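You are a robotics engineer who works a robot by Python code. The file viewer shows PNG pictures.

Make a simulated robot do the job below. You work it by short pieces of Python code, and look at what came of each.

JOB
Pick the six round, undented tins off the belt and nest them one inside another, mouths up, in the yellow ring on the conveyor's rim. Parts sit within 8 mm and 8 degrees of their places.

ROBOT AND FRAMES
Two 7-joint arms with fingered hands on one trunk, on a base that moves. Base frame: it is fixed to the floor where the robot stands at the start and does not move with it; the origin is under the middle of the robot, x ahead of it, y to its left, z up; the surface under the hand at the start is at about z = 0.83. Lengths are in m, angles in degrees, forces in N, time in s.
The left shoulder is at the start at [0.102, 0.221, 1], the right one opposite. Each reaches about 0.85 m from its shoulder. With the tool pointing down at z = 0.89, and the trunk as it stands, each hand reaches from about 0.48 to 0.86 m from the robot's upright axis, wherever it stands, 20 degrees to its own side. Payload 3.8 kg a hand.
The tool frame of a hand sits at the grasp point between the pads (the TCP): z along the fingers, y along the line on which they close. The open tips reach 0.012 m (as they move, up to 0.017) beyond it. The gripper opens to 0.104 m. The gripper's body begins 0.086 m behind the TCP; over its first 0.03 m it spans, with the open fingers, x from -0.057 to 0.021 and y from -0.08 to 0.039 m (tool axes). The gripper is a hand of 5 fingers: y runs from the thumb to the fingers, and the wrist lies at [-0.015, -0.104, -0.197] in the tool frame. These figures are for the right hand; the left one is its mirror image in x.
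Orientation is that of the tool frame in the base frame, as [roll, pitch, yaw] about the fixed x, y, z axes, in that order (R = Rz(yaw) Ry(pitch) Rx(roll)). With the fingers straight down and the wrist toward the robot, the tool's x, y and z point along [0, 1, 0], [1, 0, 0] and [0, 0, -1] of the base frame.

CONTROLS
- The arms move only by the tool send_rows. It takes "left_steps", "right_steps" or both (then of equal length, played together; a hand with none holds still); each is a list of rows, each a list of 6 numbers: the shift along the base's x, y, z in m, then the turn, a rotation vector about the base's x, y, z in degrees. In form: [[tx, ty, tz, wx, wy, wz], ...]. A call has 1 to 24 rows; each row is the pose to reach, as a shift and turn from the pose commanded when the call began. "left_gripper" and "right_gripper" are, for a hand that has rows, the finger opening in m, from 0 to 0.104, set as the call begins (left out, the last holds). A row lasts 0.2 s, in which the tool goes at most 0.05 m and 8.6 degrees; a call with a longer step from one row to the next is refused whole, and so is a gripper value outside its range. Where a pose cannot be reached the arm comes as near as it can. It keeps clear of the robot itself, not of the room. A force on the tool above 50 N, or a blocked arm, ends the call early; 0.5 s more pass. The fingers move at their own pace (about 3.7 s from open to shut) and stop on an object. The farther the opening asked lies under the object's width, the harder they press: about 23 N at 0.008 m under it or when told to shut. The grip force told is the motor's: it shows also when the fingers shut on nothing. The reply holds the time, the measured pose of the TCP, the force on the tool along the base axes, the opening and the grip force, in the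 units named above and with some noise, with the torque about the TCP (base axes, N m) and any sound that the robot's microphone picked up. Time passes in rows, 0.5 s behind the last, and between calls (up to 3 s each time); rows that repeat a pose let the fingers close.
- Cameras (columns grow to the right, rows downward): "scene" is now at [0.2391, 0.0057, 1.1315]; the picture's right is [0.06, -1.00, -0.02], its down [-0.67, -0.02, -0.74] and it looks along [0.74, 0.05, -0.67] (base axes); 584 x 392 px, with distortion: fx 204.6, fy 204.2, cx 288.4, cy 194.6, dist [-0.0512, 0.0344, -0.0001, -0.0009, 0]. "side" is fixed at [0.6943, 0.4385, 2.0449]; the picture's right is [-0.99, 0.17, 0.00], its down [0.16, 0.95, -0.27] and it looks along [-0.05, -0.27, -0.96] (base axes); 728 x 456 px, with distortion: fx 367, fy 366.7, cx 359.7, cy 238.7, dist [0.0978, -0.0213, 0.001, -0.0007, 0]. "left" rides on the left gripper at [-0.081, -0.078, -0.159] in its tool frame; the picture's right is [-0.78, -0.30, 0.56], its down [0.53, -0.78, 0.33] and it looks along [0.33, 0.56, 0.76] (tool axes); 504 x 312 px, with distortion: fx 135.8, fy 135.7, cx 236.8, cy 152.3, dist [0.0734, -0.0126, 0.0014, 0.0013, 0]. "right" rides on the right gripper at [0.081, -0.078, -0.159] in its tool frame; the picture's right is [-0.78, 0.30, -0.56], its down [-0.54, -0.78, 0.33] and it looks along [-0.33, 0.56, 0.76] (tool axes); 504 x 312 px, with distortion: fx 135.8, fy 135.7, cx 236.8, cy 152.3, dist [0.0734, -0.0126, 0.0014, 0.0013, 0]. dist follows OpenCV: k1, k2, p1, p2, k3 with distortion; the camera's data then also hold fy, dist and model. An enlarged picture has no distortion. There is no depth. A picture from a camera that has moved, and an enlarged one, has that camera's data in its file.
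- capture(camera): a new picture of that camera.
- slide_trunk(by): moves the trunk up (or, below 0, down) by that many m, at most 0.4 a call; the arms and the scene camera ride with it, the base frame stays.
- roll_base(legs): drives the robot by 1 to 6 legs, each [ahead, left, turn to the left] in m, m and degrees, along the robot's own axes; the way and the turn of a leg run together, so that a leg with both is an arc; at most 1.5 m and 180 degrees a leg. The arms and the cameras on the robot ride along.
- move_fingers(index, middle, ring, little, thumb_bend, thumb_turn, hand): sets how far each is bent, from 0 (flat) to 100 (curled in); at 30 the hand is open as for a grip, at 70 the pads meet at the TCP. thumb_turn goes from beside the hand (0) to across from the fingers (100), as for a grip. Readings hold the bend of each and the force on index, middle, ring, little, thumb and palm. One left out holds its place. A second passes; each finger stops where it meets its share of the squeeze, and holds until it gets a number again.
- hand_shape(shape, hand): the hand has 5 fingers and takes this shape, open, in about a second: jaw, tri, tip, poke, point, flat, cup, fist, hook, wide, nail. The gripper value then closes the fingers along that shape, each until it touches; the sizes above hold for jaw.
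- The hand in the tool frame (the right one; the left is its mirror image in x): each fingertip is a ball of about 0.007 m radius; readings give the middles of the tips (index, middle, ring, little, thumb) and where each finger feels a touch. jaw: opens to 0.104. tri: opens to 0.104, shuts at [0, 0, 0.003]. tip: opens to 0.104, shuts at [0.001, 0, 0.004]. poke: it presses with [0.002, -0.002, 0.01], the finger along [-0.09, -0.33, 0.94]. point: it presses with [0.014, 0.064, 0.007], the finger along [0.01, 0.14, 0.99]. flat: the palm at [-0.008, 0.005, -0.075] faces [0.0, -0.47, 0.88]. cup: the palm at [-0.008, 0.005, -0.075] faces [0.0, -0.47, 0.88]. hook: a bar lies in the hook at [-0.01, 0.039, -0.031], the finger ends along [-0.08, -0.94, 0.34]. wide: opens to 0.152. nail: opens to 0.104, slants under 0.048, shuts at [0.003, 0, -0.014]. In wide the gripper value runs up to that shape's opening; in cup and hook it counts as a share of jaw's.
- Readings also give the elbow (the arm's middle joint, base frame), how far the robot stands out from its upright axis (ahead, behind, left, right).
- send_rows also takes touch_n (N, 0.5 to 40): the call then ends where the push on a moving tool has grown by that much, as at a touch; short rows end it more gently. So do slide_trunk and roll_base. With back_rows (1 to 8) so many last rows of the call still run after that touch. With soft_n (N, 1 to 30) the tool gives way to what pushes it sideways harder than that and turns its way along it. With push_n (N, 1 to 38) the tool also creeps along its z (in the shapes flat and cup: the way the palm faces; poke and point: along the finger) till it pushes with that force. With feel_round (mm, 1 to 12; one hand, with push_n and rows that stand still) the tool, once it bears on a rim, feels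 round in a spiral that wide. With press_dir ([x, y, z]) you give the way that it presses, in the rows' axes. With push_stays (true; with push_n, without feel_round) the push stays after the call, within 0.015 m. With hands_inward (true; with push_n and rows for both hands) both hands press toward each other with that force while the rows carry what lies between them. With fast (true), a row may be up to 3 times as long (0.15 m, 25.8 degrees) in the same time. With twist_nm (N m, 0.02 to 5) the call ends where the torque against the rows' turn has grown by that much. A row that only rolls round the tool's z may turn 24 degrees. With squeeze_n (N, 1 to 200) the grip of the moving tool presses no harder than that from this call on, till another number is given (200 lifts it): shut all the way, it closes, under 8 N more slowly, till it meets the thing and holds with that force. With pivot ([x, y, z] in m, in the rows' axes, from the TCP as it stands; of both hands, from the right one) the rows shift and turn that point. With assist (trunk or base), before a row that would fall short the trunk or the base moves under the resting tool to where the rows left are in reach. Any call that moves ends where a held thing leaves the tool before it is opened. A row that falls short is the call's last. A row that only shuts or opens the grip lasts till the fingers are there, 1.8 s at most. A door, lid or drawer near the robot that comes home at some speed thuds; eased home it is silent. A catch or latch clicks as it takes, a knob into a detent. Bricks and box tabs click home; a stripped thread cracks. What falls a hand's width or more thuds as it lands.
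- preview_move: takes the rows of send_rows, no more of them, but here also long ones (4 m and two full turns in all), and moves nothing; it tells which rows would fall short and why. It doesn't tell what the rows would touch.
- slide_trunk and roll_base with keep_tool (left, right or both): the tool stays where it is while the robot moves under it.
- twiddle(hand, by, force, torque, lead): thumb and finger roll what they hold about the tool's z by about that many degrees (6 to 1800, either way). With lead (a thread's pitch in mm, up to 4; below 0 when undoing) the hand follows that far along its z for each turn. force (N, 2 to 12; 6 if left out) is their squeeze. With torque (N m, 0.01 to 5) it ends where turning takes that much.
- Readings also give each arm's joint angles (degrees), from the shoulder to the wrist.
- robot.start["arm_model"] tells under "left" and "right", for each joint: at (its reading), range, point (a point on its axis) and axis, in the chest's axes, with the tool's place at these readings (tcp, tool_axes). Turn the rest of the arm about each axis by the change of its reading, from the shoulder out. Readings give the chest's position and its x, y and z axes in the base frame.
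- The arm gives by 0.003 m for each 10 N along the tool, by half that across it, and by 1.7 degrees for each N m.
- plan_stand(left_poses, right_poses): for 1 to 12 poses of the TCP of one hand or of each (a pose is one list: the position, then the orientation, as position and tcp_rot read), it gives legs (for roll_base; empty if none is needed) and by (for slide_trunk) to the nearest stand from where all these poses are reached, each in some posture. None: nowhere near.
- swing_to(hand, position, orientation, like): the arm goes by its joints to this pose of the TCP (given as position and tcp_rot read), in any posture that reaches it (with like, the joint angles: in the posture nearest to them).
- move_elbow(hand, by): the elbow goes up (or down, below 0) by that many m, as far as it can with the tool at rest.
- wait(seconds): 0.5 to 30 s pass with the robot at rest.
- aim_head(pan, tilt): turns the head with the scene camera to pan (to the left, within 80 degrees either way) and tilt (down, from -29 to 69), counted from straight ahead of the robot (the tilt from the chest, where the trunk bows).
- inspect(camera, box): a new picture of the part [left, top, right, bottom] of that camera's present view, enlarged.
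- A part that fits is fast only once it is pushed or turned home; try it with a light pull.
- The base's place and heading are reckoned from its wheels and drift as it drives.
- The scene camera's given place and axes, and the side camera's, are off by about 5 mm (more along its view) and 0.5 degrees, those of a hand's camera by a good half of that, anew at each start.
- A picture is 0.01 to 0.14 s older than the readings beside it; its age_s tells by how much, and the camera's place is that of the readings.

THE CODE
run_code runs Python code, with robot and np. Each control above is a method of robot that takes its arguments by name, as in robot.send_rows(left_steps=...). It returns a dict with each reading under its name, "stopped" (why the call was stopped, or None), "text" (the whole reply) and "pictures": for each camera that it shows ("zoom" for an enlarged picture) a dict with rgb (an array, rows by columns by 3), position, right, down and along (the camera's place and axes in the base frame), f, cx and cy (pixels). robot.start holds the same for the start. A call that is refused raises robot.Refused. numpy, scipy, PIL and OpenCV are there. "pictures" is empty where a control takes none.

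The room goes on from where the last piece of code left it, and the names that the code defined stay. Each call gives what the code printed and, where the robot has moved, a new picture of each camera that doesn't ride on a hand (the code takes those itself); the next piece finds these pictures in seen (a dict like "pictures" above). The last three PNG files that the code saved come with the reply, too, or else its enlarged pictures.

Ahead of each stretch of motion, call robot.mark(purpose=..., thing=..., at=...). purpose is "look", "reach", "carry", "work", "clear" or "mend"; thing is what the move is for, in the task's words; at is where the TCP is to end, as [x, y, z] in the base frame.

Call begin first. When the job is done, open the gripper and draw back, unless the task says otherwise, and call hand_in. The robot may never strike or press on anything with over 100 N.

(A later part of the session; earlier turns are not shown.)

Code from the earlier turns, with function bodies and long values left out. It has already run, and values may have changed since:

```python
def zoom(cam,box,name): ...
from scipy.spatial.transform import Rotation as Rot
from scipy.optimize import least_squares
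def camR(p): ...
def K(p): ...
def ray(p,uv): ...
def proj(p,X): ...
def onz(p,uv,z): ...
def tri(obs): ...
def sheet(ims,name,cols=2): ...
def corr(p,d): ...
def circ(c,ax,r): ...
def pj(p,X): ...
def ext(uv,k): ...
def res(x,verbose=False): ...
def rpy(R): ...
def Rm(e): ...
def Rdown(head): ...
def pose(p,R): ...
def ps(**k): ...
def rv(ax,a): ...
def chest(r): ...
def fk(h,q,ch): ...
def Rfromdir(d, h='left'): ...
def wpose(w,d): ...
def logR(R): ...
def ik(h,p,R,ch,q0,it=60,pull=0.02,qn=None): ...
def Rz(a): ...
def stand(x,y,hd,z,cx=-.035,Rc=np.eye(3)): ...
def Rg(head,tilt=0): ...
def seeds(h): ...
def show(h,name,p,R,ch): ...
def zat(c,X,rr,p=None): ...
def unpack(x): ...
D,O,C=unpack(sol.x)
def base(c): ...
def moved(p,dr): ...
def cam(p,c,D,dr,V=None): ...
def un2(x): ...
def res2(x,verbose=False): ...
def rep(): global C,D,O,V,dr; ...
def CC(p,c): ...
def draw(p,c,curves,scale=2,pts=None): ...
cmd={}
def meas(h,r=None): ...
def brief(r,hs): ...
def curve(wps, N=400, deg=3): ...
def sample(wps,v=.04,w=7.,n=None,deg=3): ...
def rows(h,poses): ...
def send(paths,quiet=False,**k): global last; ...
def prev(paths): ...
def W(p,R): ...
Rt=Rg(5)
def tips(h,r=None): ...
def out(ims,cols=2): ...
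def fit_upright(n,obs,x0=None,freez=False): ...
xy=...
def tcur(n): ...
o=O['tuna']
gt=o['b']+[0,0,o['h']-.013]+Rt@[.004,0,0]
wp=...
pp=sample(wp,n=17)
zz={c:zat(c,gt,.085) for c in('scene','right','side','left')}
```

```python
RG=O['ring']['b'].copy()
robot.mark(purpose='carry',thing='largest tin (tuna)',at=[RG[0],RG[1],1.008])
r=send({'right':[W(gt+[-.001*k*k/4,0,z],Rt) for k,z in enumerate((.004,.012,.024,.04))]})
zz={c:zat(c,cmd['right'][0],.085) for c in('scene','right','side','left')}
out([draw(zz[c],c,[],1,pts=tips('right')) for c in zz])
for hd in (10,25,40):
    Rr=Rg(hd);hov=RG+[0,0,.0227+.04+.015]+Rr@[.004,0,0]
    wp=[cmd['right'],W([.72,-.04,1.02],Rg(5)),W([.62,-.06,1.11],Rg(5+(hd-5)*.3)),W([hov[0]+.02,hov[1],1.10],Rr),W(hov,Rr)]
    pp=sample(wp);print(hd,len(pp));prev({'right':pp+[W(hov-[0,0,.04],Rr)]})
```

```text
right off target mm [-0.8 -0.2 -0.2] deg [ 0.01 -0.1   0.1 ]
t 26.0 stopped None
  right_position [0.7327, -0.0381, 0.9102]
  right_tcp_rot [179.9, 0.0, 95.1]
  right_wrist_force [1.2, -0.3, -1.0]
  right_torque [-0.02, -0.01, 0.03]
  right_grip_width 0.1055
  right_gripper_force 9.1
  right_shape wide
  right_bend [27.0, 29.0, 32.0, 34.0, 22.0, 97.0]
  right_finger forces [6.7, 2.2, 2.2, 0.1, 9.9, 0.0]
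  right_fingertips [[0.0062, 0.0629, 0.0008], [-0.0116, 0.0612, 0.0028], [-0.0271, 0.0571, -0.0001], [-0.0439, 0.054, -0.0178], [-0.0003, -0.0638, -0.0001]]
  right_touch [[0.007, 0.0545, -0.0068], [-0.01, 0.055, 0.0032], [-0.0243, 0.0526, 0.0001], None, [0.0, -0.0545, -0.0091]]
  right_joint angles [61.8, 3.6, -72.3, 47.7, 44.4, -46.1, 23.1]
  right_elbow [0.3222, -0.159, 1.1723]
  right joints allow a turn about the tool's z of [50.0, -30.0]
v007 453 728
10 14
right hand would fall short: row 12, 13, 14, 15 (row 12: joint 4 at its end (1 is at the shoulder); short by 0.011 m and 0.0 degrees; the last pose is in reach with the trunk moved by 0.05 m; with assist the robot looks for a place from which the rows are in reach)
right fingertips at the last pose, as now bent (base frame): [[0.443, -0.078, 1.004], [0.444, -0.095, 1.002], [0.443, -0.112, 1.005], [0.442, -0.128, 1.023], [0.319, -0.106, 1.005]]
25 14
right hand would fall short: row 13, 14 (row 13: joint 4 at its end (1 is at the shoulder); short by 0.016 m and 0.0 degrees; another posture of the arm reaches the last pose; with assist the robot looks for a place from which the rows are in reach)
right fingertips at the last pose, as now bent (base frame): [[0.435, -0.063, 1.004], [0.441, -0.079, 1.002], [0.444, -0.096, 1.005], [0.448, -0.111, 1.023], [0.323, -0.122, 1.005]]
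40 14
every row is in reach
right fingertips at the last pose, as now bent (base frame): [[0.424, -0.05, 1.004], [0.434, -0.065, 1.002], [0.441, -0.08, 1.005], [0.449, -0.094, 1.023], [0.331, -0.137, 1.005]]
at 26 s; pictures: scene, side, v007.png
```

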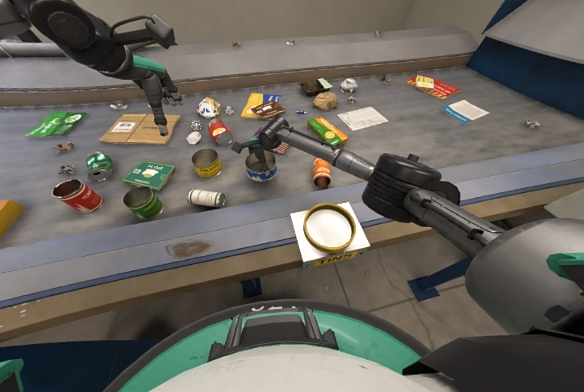

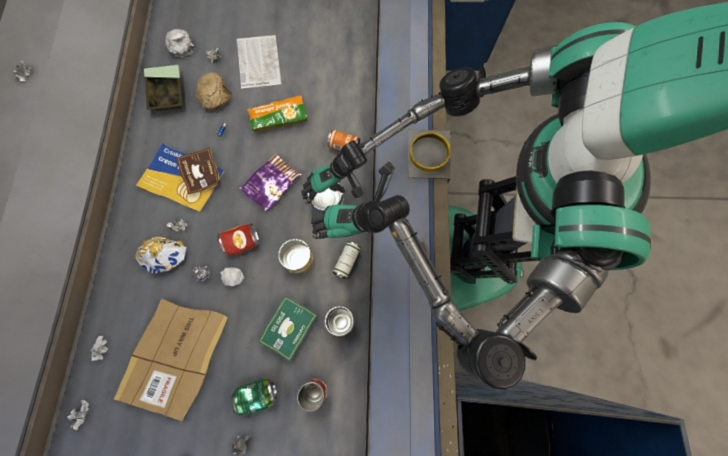

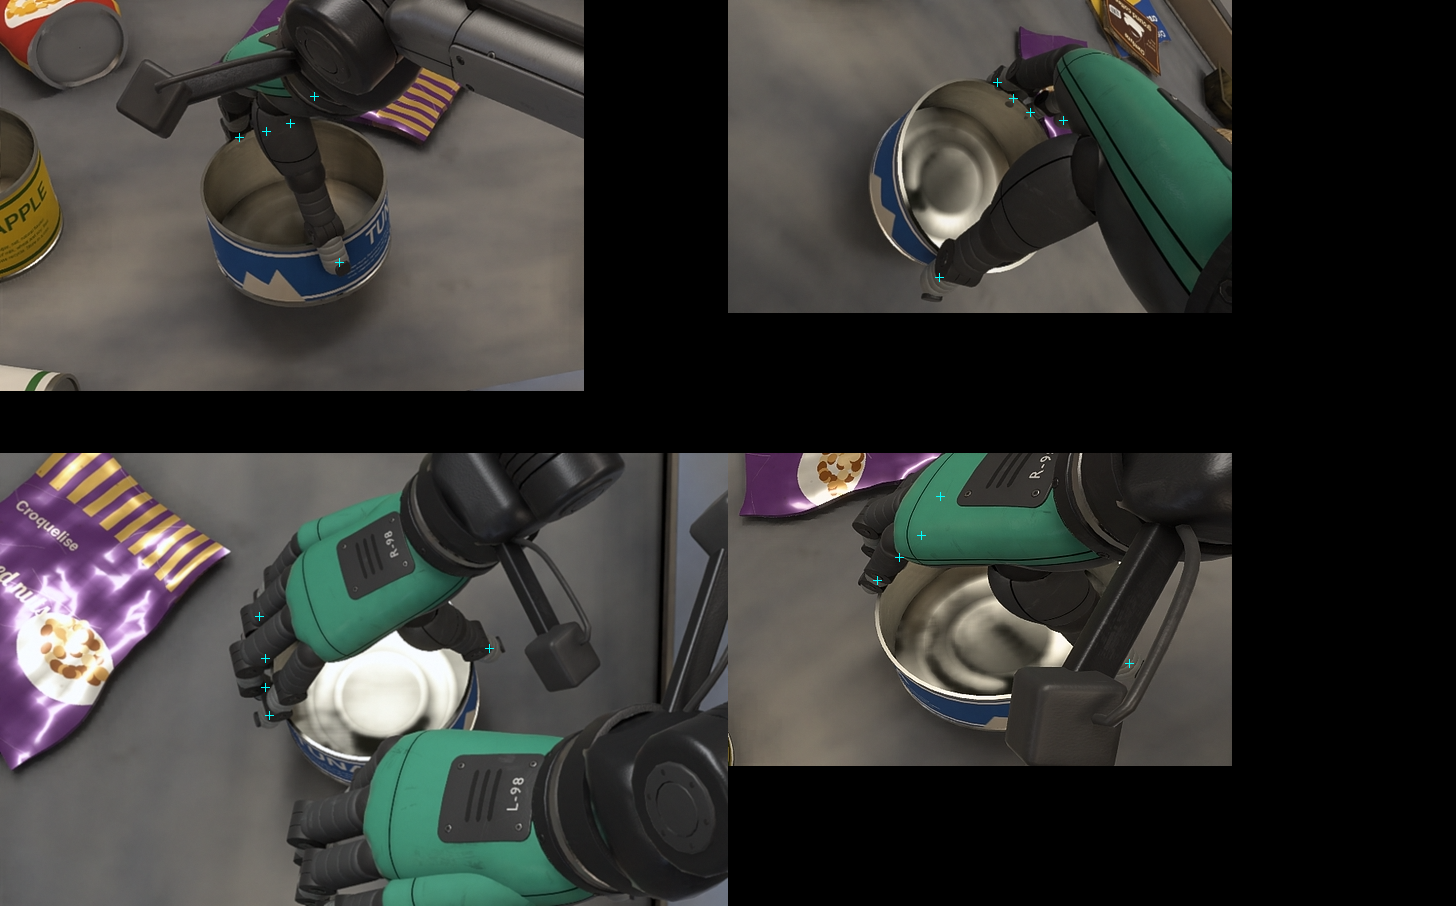

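```python
hd=47;Rr=Rg(hd);hov=RG+[0,0,.0227+.043+.012]+Rr@[.004,0,0]
wp=[cmd['right'],W([.72,-.04,1.02],Rg(5)),W([.62,-.06,1.11],Rg(5+(hd-5)*.3)),W([hov[0]+.02,hov[1],1.10],Rr),W(hov,Rr)]
pp=sample(wp,v=.035);prev({'right':pp})
r=send({'right':pp});print(r['chest position'])
zz={c:zat(c,RG+[0,0,.045],.08) for c in('scene','right','side')}
rc=[circ(RG+[0,0,.0227],[0,0,1],.0638)]
out([draw(zz[c],c,rc,1,pts=tips('right')) for c in zz])
```

```text
every row is in reach
right fingertips at the last pose, as now bent (base frame): [[0.418, -0.046, 1.044], [0.429, -0.059, 1.042], [0.439, -0.073, 1.045], [0.448, -0.086, 1.063], [0.336, -0.143, 1.045]]
right off target mm [-1.   0.3  1.4] deg [ 0.21  0.08 -0.  ]
t 29.7 stopped None
  right_position [0.3783, -0.0955, 1.0465]
  right_tcp_rot [179.9, -0.2, 137.0]
  right_wrist_force [-0.2, 0.8, -1.2]
  right_torque [-0.02, 0.02, 0.0]
  right_grip_width 0.1059
  right_gripper_force 8.9
  right_shape wide
  right_bend [27.0, 30.0, 33.0, 34.0, 34.0, 97.0]
  right_finger forces [7.0, 1.7, 2.6, 0.1, 10.3, 0.0]
  right_fingertips [[0.0056, 0.0625, 0.0011], [-0.0118, 0.0601, 0.0023], [-0.0281, 0.0558, 0.0015], [-0.0439, 0.054, -0.0178], [-0.0006, -0.0638, 0.0]]
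  right_touch [[0.0058, 0.0548, -0.0057], [-0.0091, 0.0539, 0.002], [-0.0256, 0.0517, 0.0], None, [-0.0003, -0.0545, -0.01]]
  right_joint angles [46.9, 77.7, -58.5, 139.0, 82.0, -52.2, -10.5]
  right_elbow [0.0441, -0.3636, 1.2598]
  right joints allow a turn about the tool's z of [10.0, -190.0]
[0.1123, 0.1447, 1.3087]
v008 453 728
at 30 s; pictures: scene, side, v008.png
```

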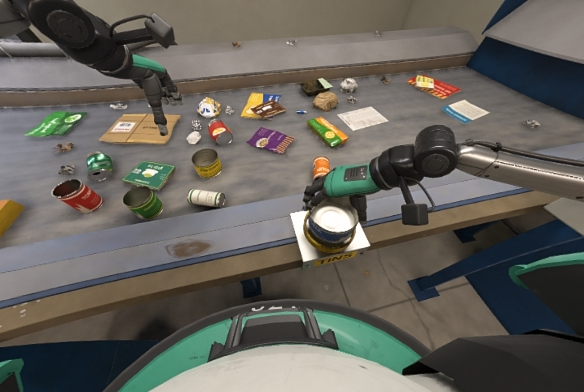

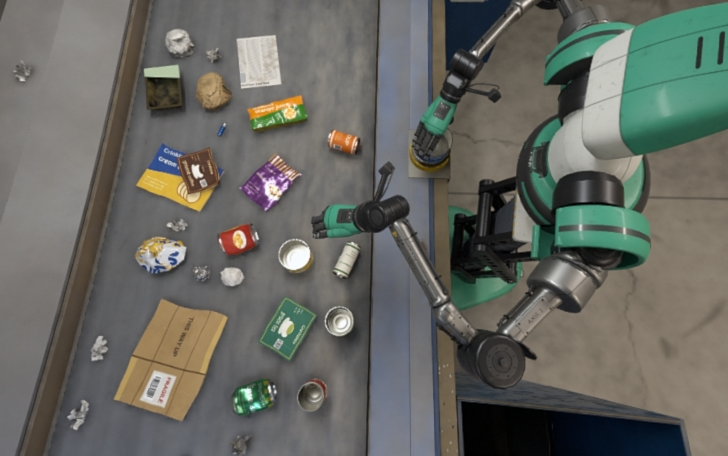

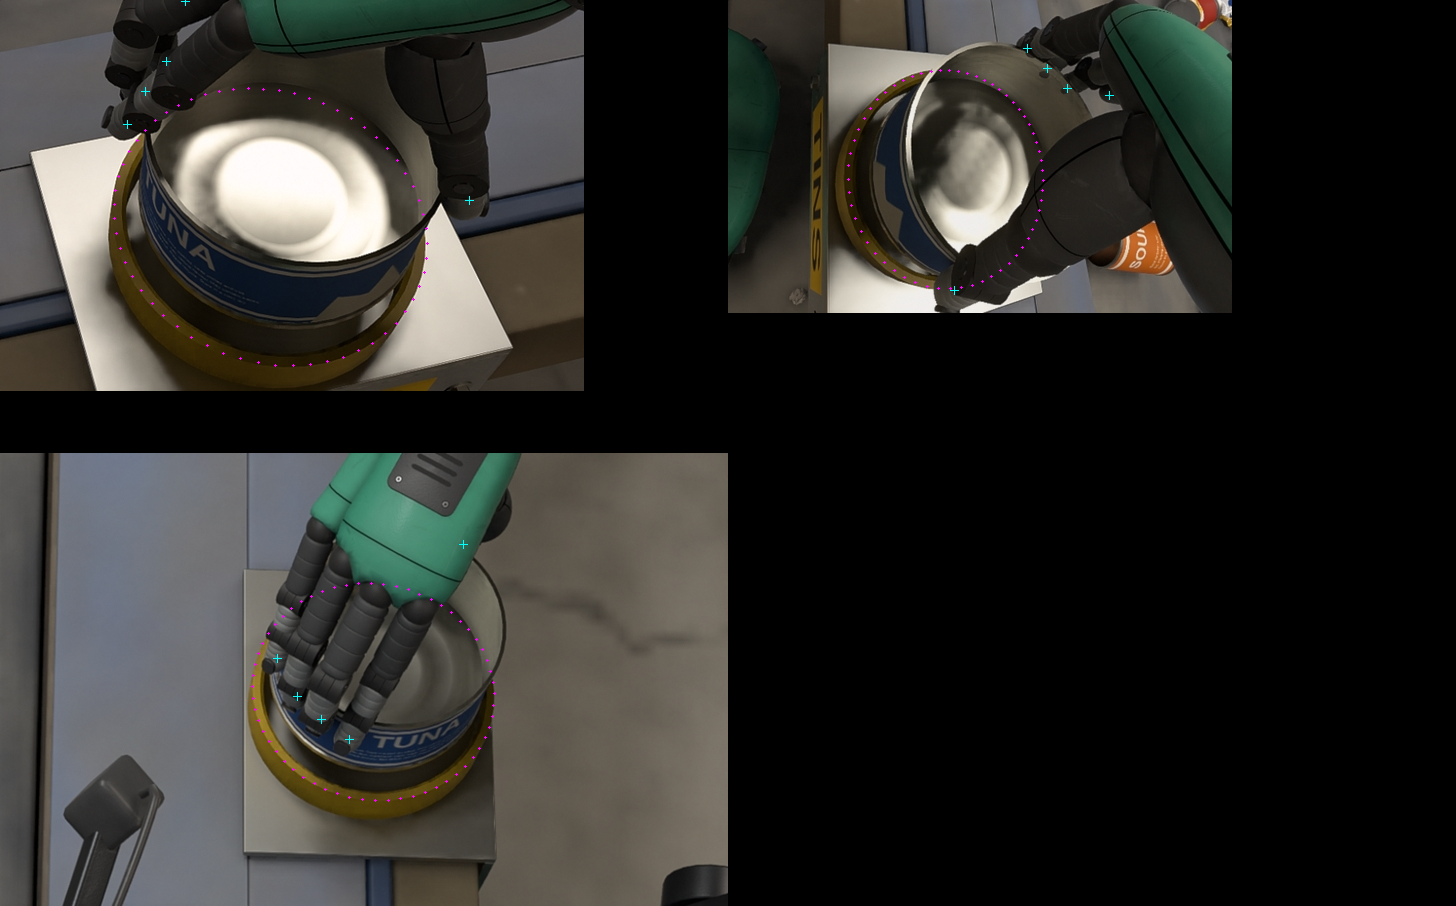

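```python
def ptd(uv,pt):
    a=uv;b=np.roll(uv,-1,0);d=b-a;t=np.clip(((pt-a)*d).sum(1)/(d*d).sum(1),0,1);v=pt-(a+t[:,None]*d);i=np.argmin((v*v).sum(1))
    return (d[i,0]*v[i,1]-d[i,1]*v[i,0])/np.linalg.norm(d[i])
def obsres(q,cu,d):
    uv=pj(q,cu);r=[]
    for k,v in d.items():
        if k=='p': r+=[ptd(uv,np.array(pt,float)) for pt in v]
        else: r.append(ext(uv,k)-v)
    return r
def fit_tin(n,obs,b0,ax0=(0,0,1),zz_=None,sig_ax=None,sig_z=None,cams_=None):
    o=O[n];zz_=zz_ or zz;ax0=np.array(ax0,float);a=np.cross(ax0,[.3,.5,.1]);a/=np.linalg.norm(a);b=np.cross(ax0,a)
    def un(x): v=ax0+a*x[3]+b*x[4];return x[:3],v/np.linalg.norm(v)
    def f(x):
        B,A=un(x);r=[]
        for (c,e),d in obs.items(): r+=obsres(cams_[c] if cams_ else CC(zz_[c],c),circ(B+A*o['h']*e,A,o['r']),d)
        if sig_ax: r+=list(x[3:]/np.radians(sig_ax))
        if sig_z: r.append((x[2]-b0[2])/sig_z)
        return np.array(r)
    s=least_squares(f,np.r_[b0,0,0],x_scale=[.001]*3+[.01]*2,loss='soft_l1');B,A=un(s.x)
    sd_=np.sqrt(np.diag(np.linalg.pinv(s.jac.T@s.jac)))
    print(n,'bottom',B,'top',B+A*o['h'],'axis',A,'res',s.fun.round(1),'sd',(sd_[:3]*1000).round(1),np.degrees(sd_[3:]).round(1));return B,A
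def cyl(n,B,A): o=O[n];return [circ(B+A*o['h'],A,o['r']),circ(B,A,o['r'])]
def bright(p,g=.6):
    q=dict(p);q['rgb']=(255*(p['rgb']/255.)**g).astype(np.uint8);return q
B,A=fit_tin('tuna',{('scene',1):dict(l=143,p=[(441,203)]),('scene',0):dict(l=139,b=331),('side',1):dict(r=507),('side',0):dict(b=317),('right',1):dict(t=42,l=178,b=280),('right',0):dict(l=138)},RG+[0,0,.035])
Br,Ar=fit_tin('ring',{('scene',0):dict(l=109,b=388),('side',0):dict(l=248,b=366),('right',0):dict(l=107),('right',1):dict(b=289)},RG,sig_ax=.05,sig_z=.0005)
out([draw(bright(zz[c]),c,cyl('tuna',B,A),1.35) for c in zz])
```

```text
tuna bottom [ 0.3821 -0.1003  1.0035] top [ 0.3829 -0.0974  1.0544] axis [0.0166 0.056  0.9983] res [ 0.5 -0.9  0.3  0.3  0.8  4.7  0.4  0.7 -1.2  5.8] sd [0.6 0.5 0.8] [0.9 0.6]
ring bottom [ 0.3818 -0.0983  0.9675] top [ 0.3818 -0.0983  0.9902] axis [ 0. -0.  1.] res [ 1.7  0.6  0.1  0.6  3.6 -0.4 -0.   0.   0.3] sd [0.4 0.4 0.5] [0.1 0.1]
v009 612 983
at 30 s; pictures: v009.png
```

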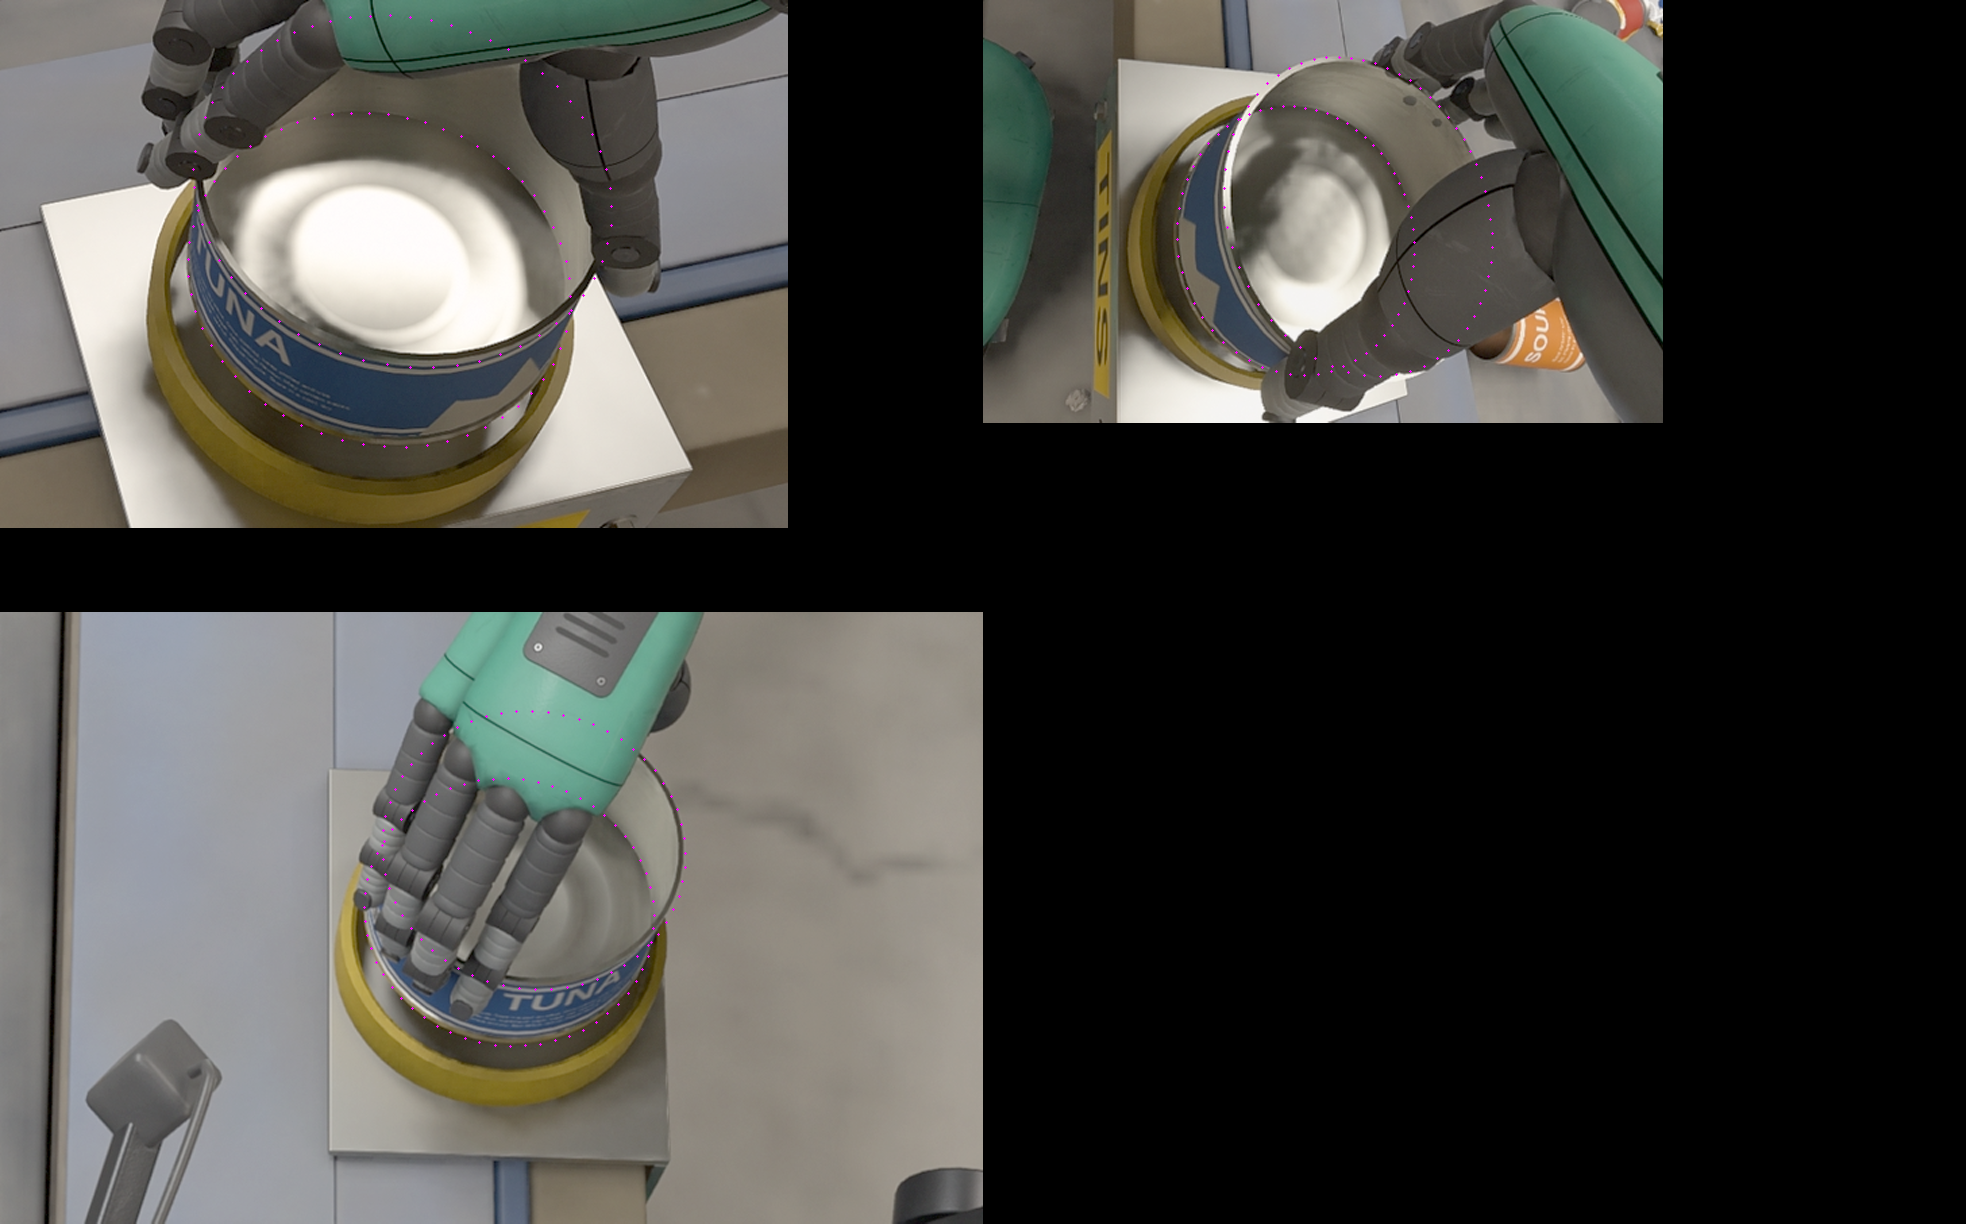

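```python
B,A=fit_tin('tuna',{('scene',1):dict(l=143,b=265,p=[(441,203),(237,248),(400,251)]),('scene',0):dict(l=139,b=330),('side',1):dict(r=507,b=275,p=[(488,228)]),('side',0):dict(b=317,l=269),('right',1):dict(t=42,l=178,b=280),('right',0):dict(l=139)},RG+[0,0,.035])
out([draw(bright(zz[c]),c,cyl('tuna',B,A),1.35) for c in zz])
```

```text
tuna bottom [ 0.3819 -0.0997  1.0042] top [ 0.3836 -0.0985  1.0551] axis [0.0331 0.0246 0.9991] res [ 2.5  1.3 -0.9 -0.   4.9 -0.3 -0.2 -0.   1.  -3.1  3.7  1.5  0.2  4.9  0.8  5.3] sd [0.5 0.4 0.7] [0.6 0.6]
v010 612 983
at 30 s; pictures: v010.png
```

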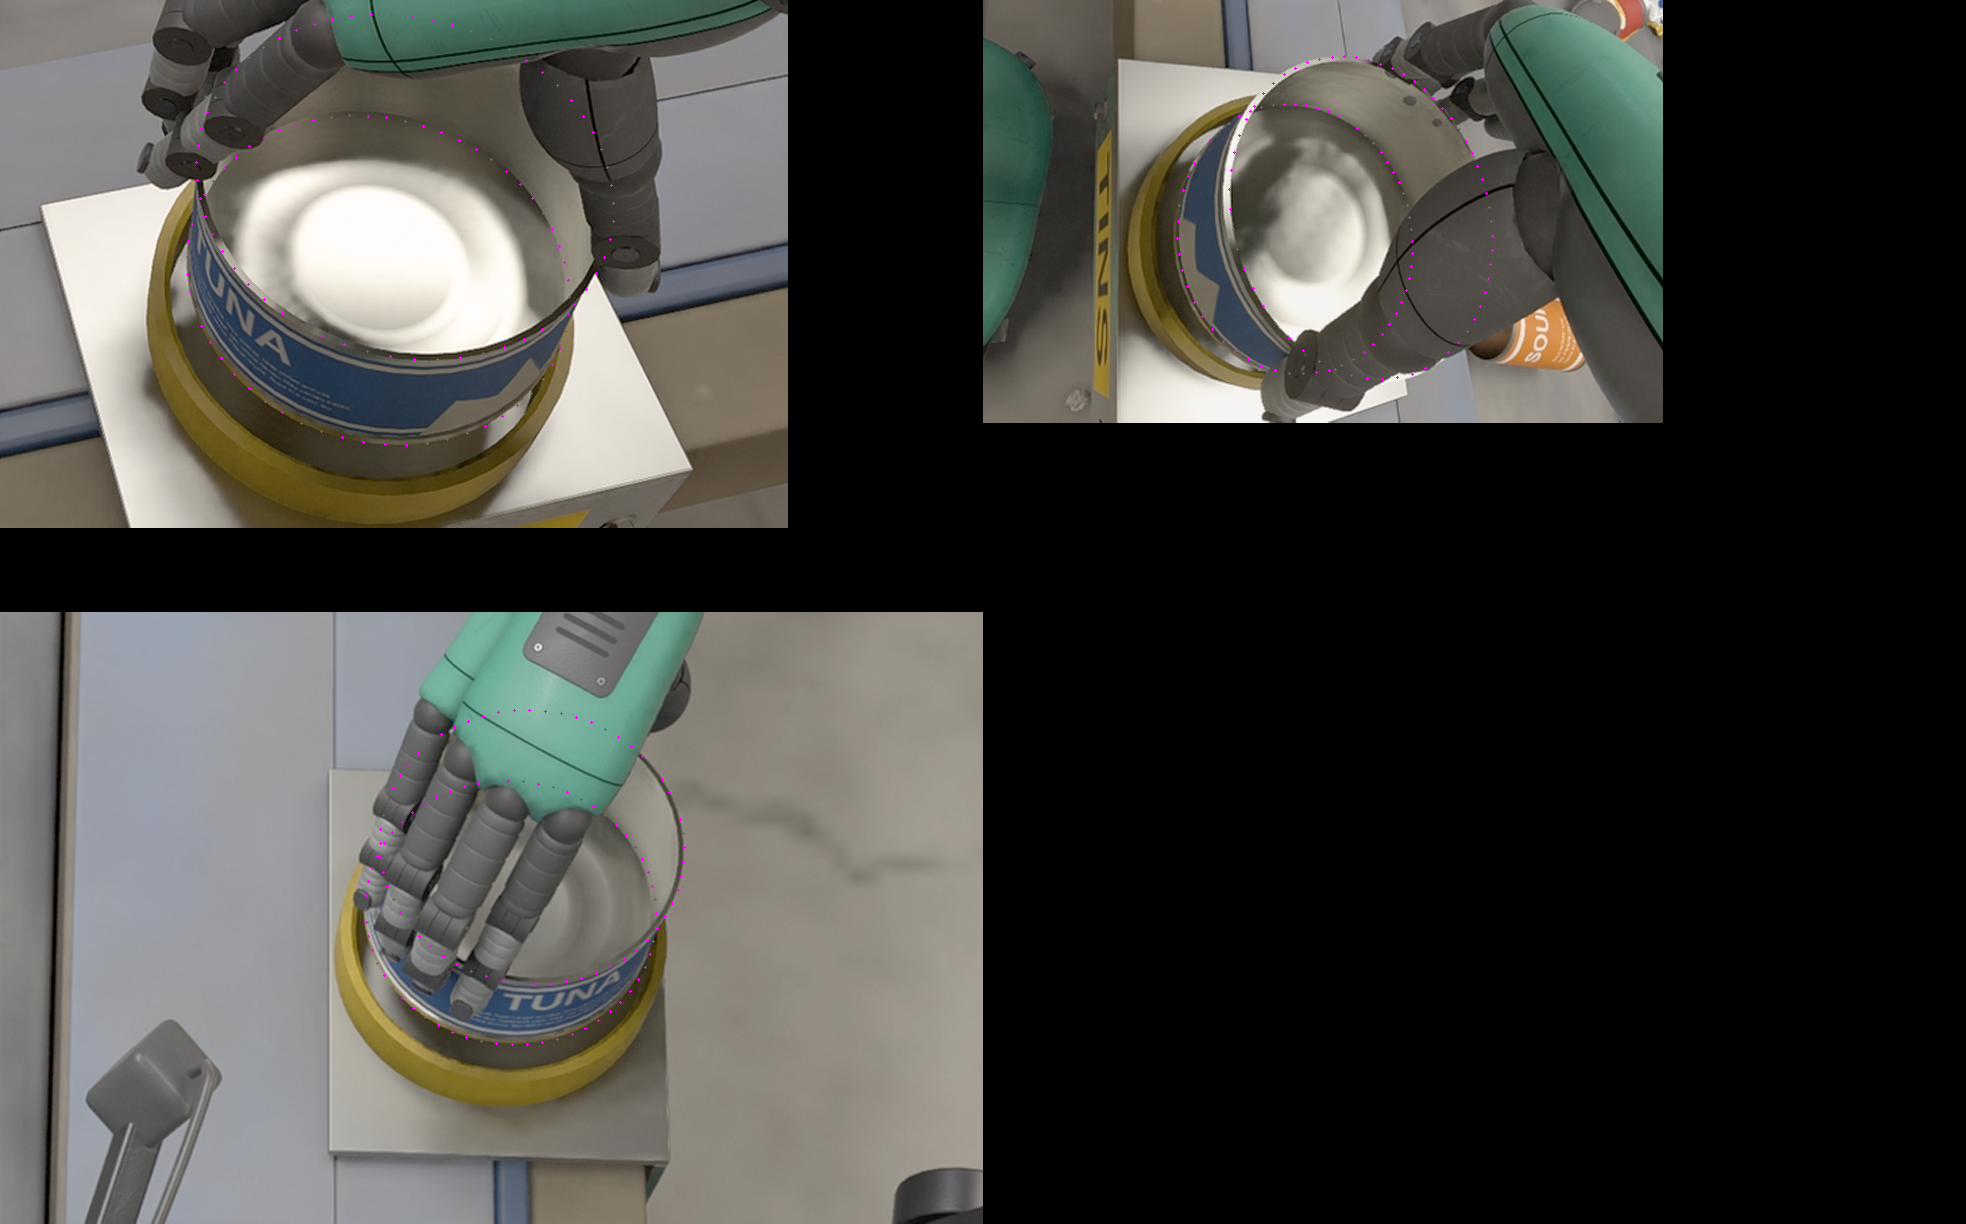

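```python
def aligned(h,B,A,target):
    # commanded pose that puts the held tin's bottom at target, upright
    w=np.cross(A,[0,0,1]);Rc_=Rot.from_rotvec(w/ max(np.linalg.norm(w),1e-9)*np.arctan2(np.linalg.norm(w),A[2])).as_matrix()
    p,R=cmd[h];return W(np.array(target)+Rc_@(p-B),Rc_@R)
RG=np.array([.3818,-.0983,.9674])
pp=[aligned('right',B,A,RG+[0,0,z]) for z in (.032,.027,.022,.017,.012,.007,.003,0,-.002)]
r=send({'right':pp},touch_n=3.5)
zz={c:zat(c,RG+[0,0,.03],.08) for c in('scene','right','side')}
out([draw(bright(zz[c]),c,cyl('tuna',RG,np.array([0,0,1.])),1) for c in zz])
```

```text
right off target mm [-0.3 -0.4 18.6] deg [-0.15  0.32 -0.19]
t 31.4 stopped stopped in row 6 (right hand): the force on the tool changed by as much as was asked; the commanded pose now lies on the row's line, as far along as the tool got
  right_position [0.3775, -0.0957, 1.0249]
  right_tcp_rot [178.0, 0.3, 136.8]
  right_wrist_force [-2.7, 0.0, 1.3]
  right_torque [0.0, 0.0, -0.04]
  right_grip_width 0.1056
  right_gripper_force 9.0
  right_shape wide
  right_bend [28.0, 29.0, 32.0, 34.0, 33.0, 97.0]
  right_finger forces [3.5, 2.5, 2.3, 0.0, 9.5, 0.1]
  right_fingertips [[0.005, 0.0624, 0.0007], [-0.0106, 0.0599, 0.0043], [-0.0266, 0.0569, 0.001], [-0.0439, 0.054, -0.0178], [0.0012, -0.0629, -0.0004]]
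  right_touch [[0.0039, 0.0549, -0.0034], [-0.0093, 0.0552, 0.0026], [-0.0243, 0.0523, 0.0003], None, [0.0015, -0.0537, -0.0097]]
  right_joint angles [43.5, 79.0, -60.2, 138.8, 79.0, -46.6, -12.2]
  right_elbow [0.0349, -0.3669, 1.2577]
  right joints allow a turn about the tool's z of [10.0, -190.0]
!! stopped in row 6 (right hand): the force on the tool changed by as much as was asked; the commanded pose now lies on the row's line, as far along as the tool got
v011 453 728
at 31 s; pictures: scene, side, v011.png
```

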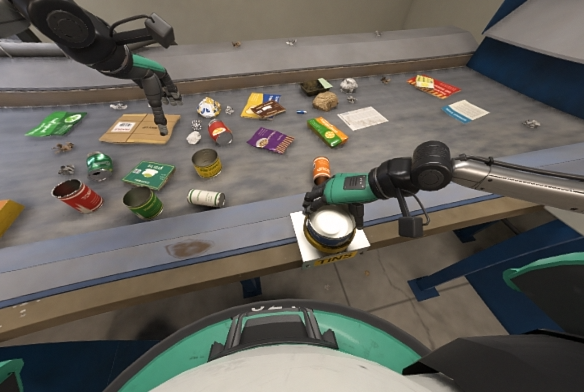

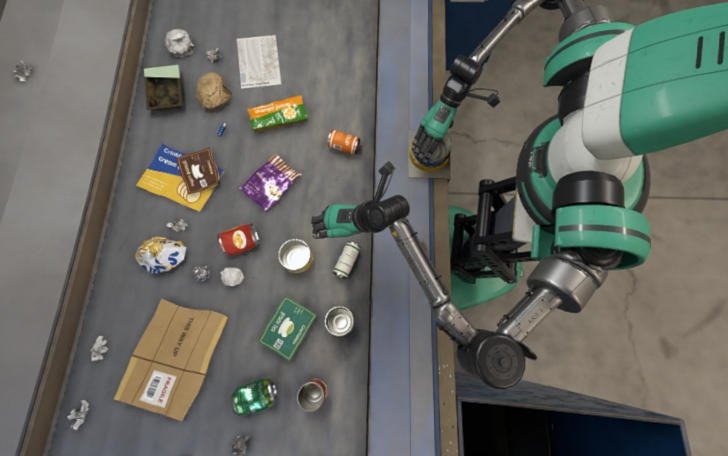

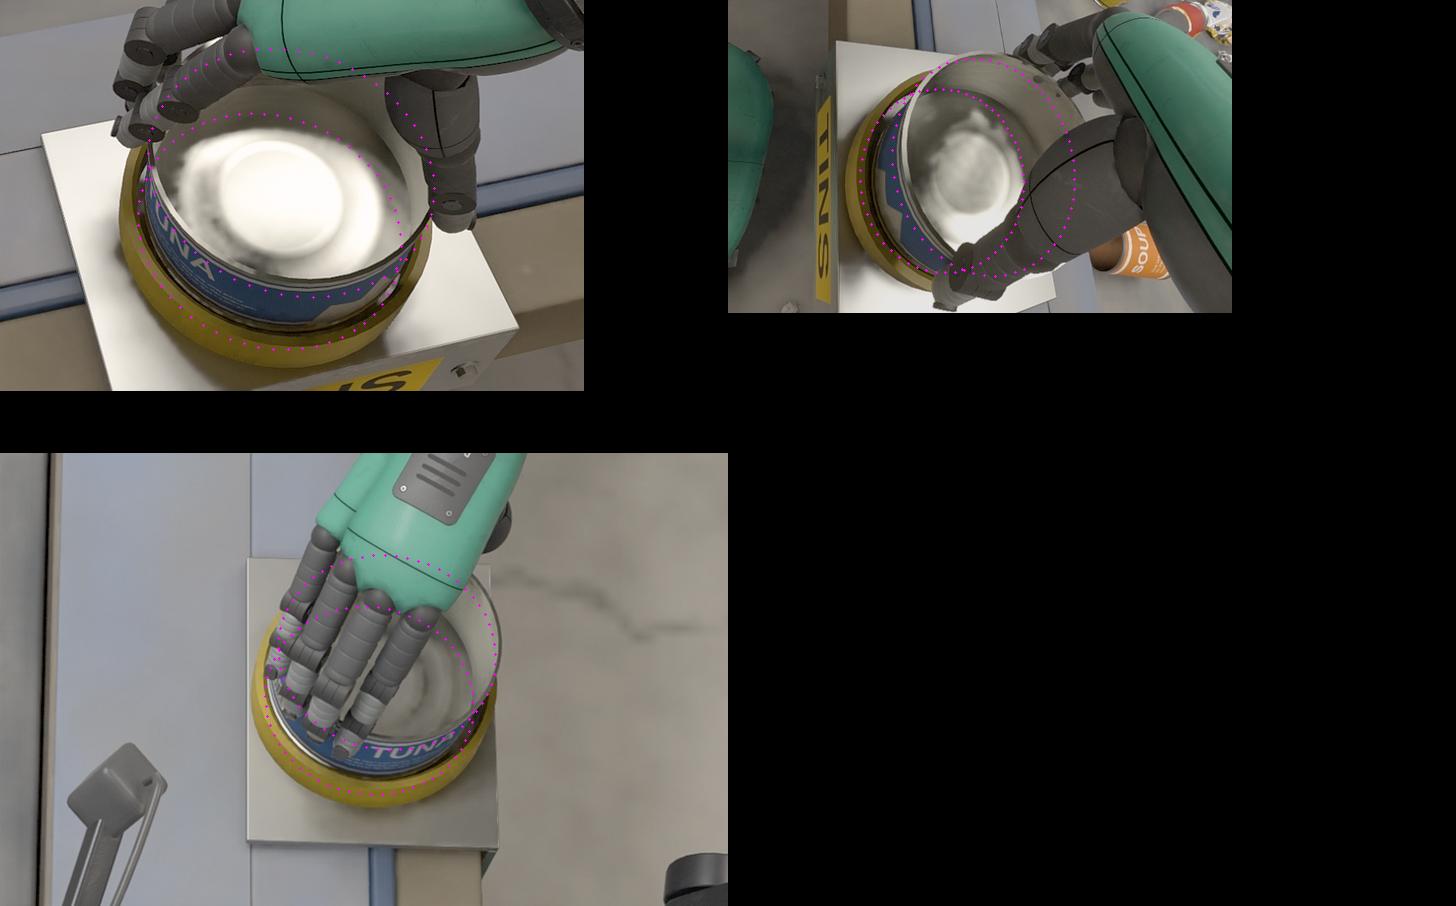

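```python
B,A=fit_tin('tuna',{('scene',1):dict(l=148,b=283,p=[(433,213)]),('scene',0):dict(b=329),('side',1):dict(r=502,b=288),('side',0):dict(b=324,l=266),('right',1):dict(t=51,l=169,b=280),('right',0):dict(l=147)},RG+[0,0,.02])
out([draw(bright(zz[c]),c,cyl('tuna',B,A),1.35) for c in zz])
```

```text
tuna bottom [ 0.3835 -0.1032  0.9841] top [ 0.3819 -0.0975  1.0348] axis [-0.0316  0.1125  0.9931] res [ 1.9  0.5 -1.7 -0.5 -0.1  0.3  0.2 -0.7 -0.3  5.8 -4.5 -1.3] sd [0.5 0.6 0.7] [0.6 0.8]
v012 612 983
at 31 s; pictures: v012.png
```

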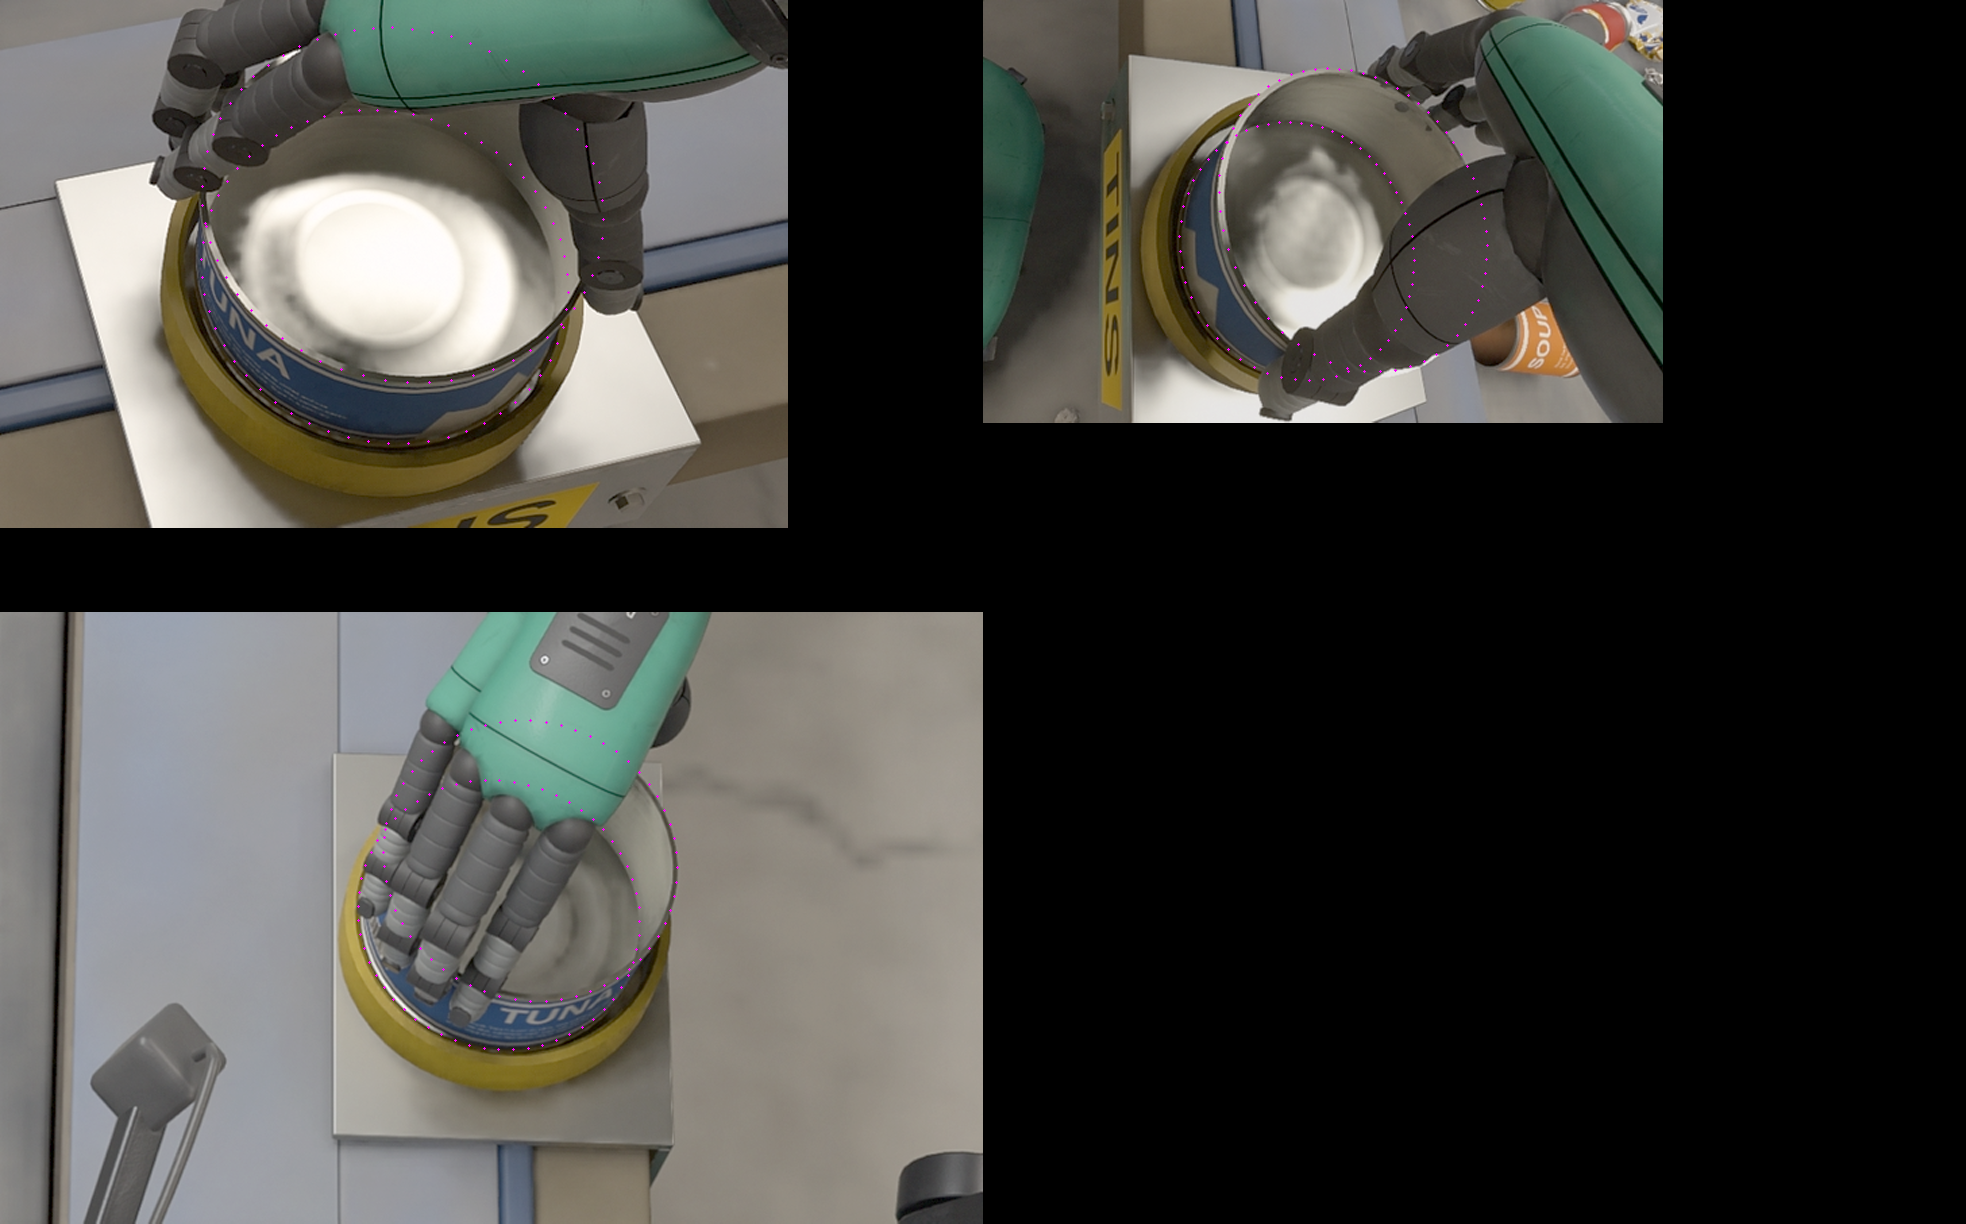

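```python
def partial(h,B,A,target,f):
    w=np.cross(A,[0,0,1]);Rc_=Rot.from_rotvec(f*w/ max(np.linalg.norm(w),1e-9)*np.arctan2(np.linalg.norm(w),A[2])).as_matrix()
    p,R=cmd[h];return W(np.array(target)+Rc_@(p-B),Rc_@R)
T=np.r_[RG[:2],B[2]]
pp=[partial('right',B,A,B+(T-B)*.45+[0,0,.0015],0.05),partial('right',B,A,T+[0,0,.002],.2),partial('right',B,A,T+[0,0,.001],.5),partial('right',B,A,T+[0,0,-.001],.8)]+[partial('right',B,A,RG+[0,0,z],.9) for z in (.012,.008,.004,.001,-.001,-.003)]
r=send({'right':pp},touch_n=4.5)
zz={c:zat(c,RG+[0,0,.03],.08) for c in('scene','right','side')}
out([draw(bright(zz[c]),c,cyl('tuna',RG,np.array([0,0,1.])),1) for c in zz])
```

```text
right off target mm [-0.5  0.5  6. ] deg [-0.2  -0.18  0.18]
t 34.0 stopped stopped in row 10 (right hand): the force on the tool changed by as much as was asked; the commanded pose now lies on the row's line, as far along as the tool got
  right_position [0.3765, -0.0945, 1.0119]
  right_tcp_rot [174.9, -4.6, 137.1]
  right_wrist_force [-0.2, -0.4, 3.0]
  right_torque [-0.14, 0.13, 0.02]
  right_grip_width 0.1047
  right_gripper_force 9.0
  right_shape wide
  right_bend [28.0, 29.0, 32.0, 34.0, 23.0, 97.0]
  right_finger forces [4.4, 2.5, 2.3, 0.1, 10.2, 0.0]
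  right_fingertips [[0.0056, 0.0611, 0.0026], [-0.0111, 0.0604, 0.0029], [-0.0279, 0.0567, 0.001], [-0.0439, 0.054, -0.0178], [0.0001, -0.064, 0.0001]]
  right_touch [[0.0048, 0.0547, -0.001], [-0.0106, 0.0556, 0.0029], [-0.0249, 0.0525, 0.0009], None, [-0.0003, -0.0543, -0.0112]]
  right_joint angles [40.9, 79.4, -60.8, 134.7, 87.7, -42.2, -20.1]
  right_elbow [0.0345, -0.3684, 1.2573]
  right joints allow a turn about the tool's z of [20.0, -190.0]
!! stopped in row 10 (right hand): the force on the tool changed by as much as was asked; the commanded pose now lies on the row's line, as far along as the tool got
v013 453 728
at 34 s; pictures: scene, side, v013.png
```

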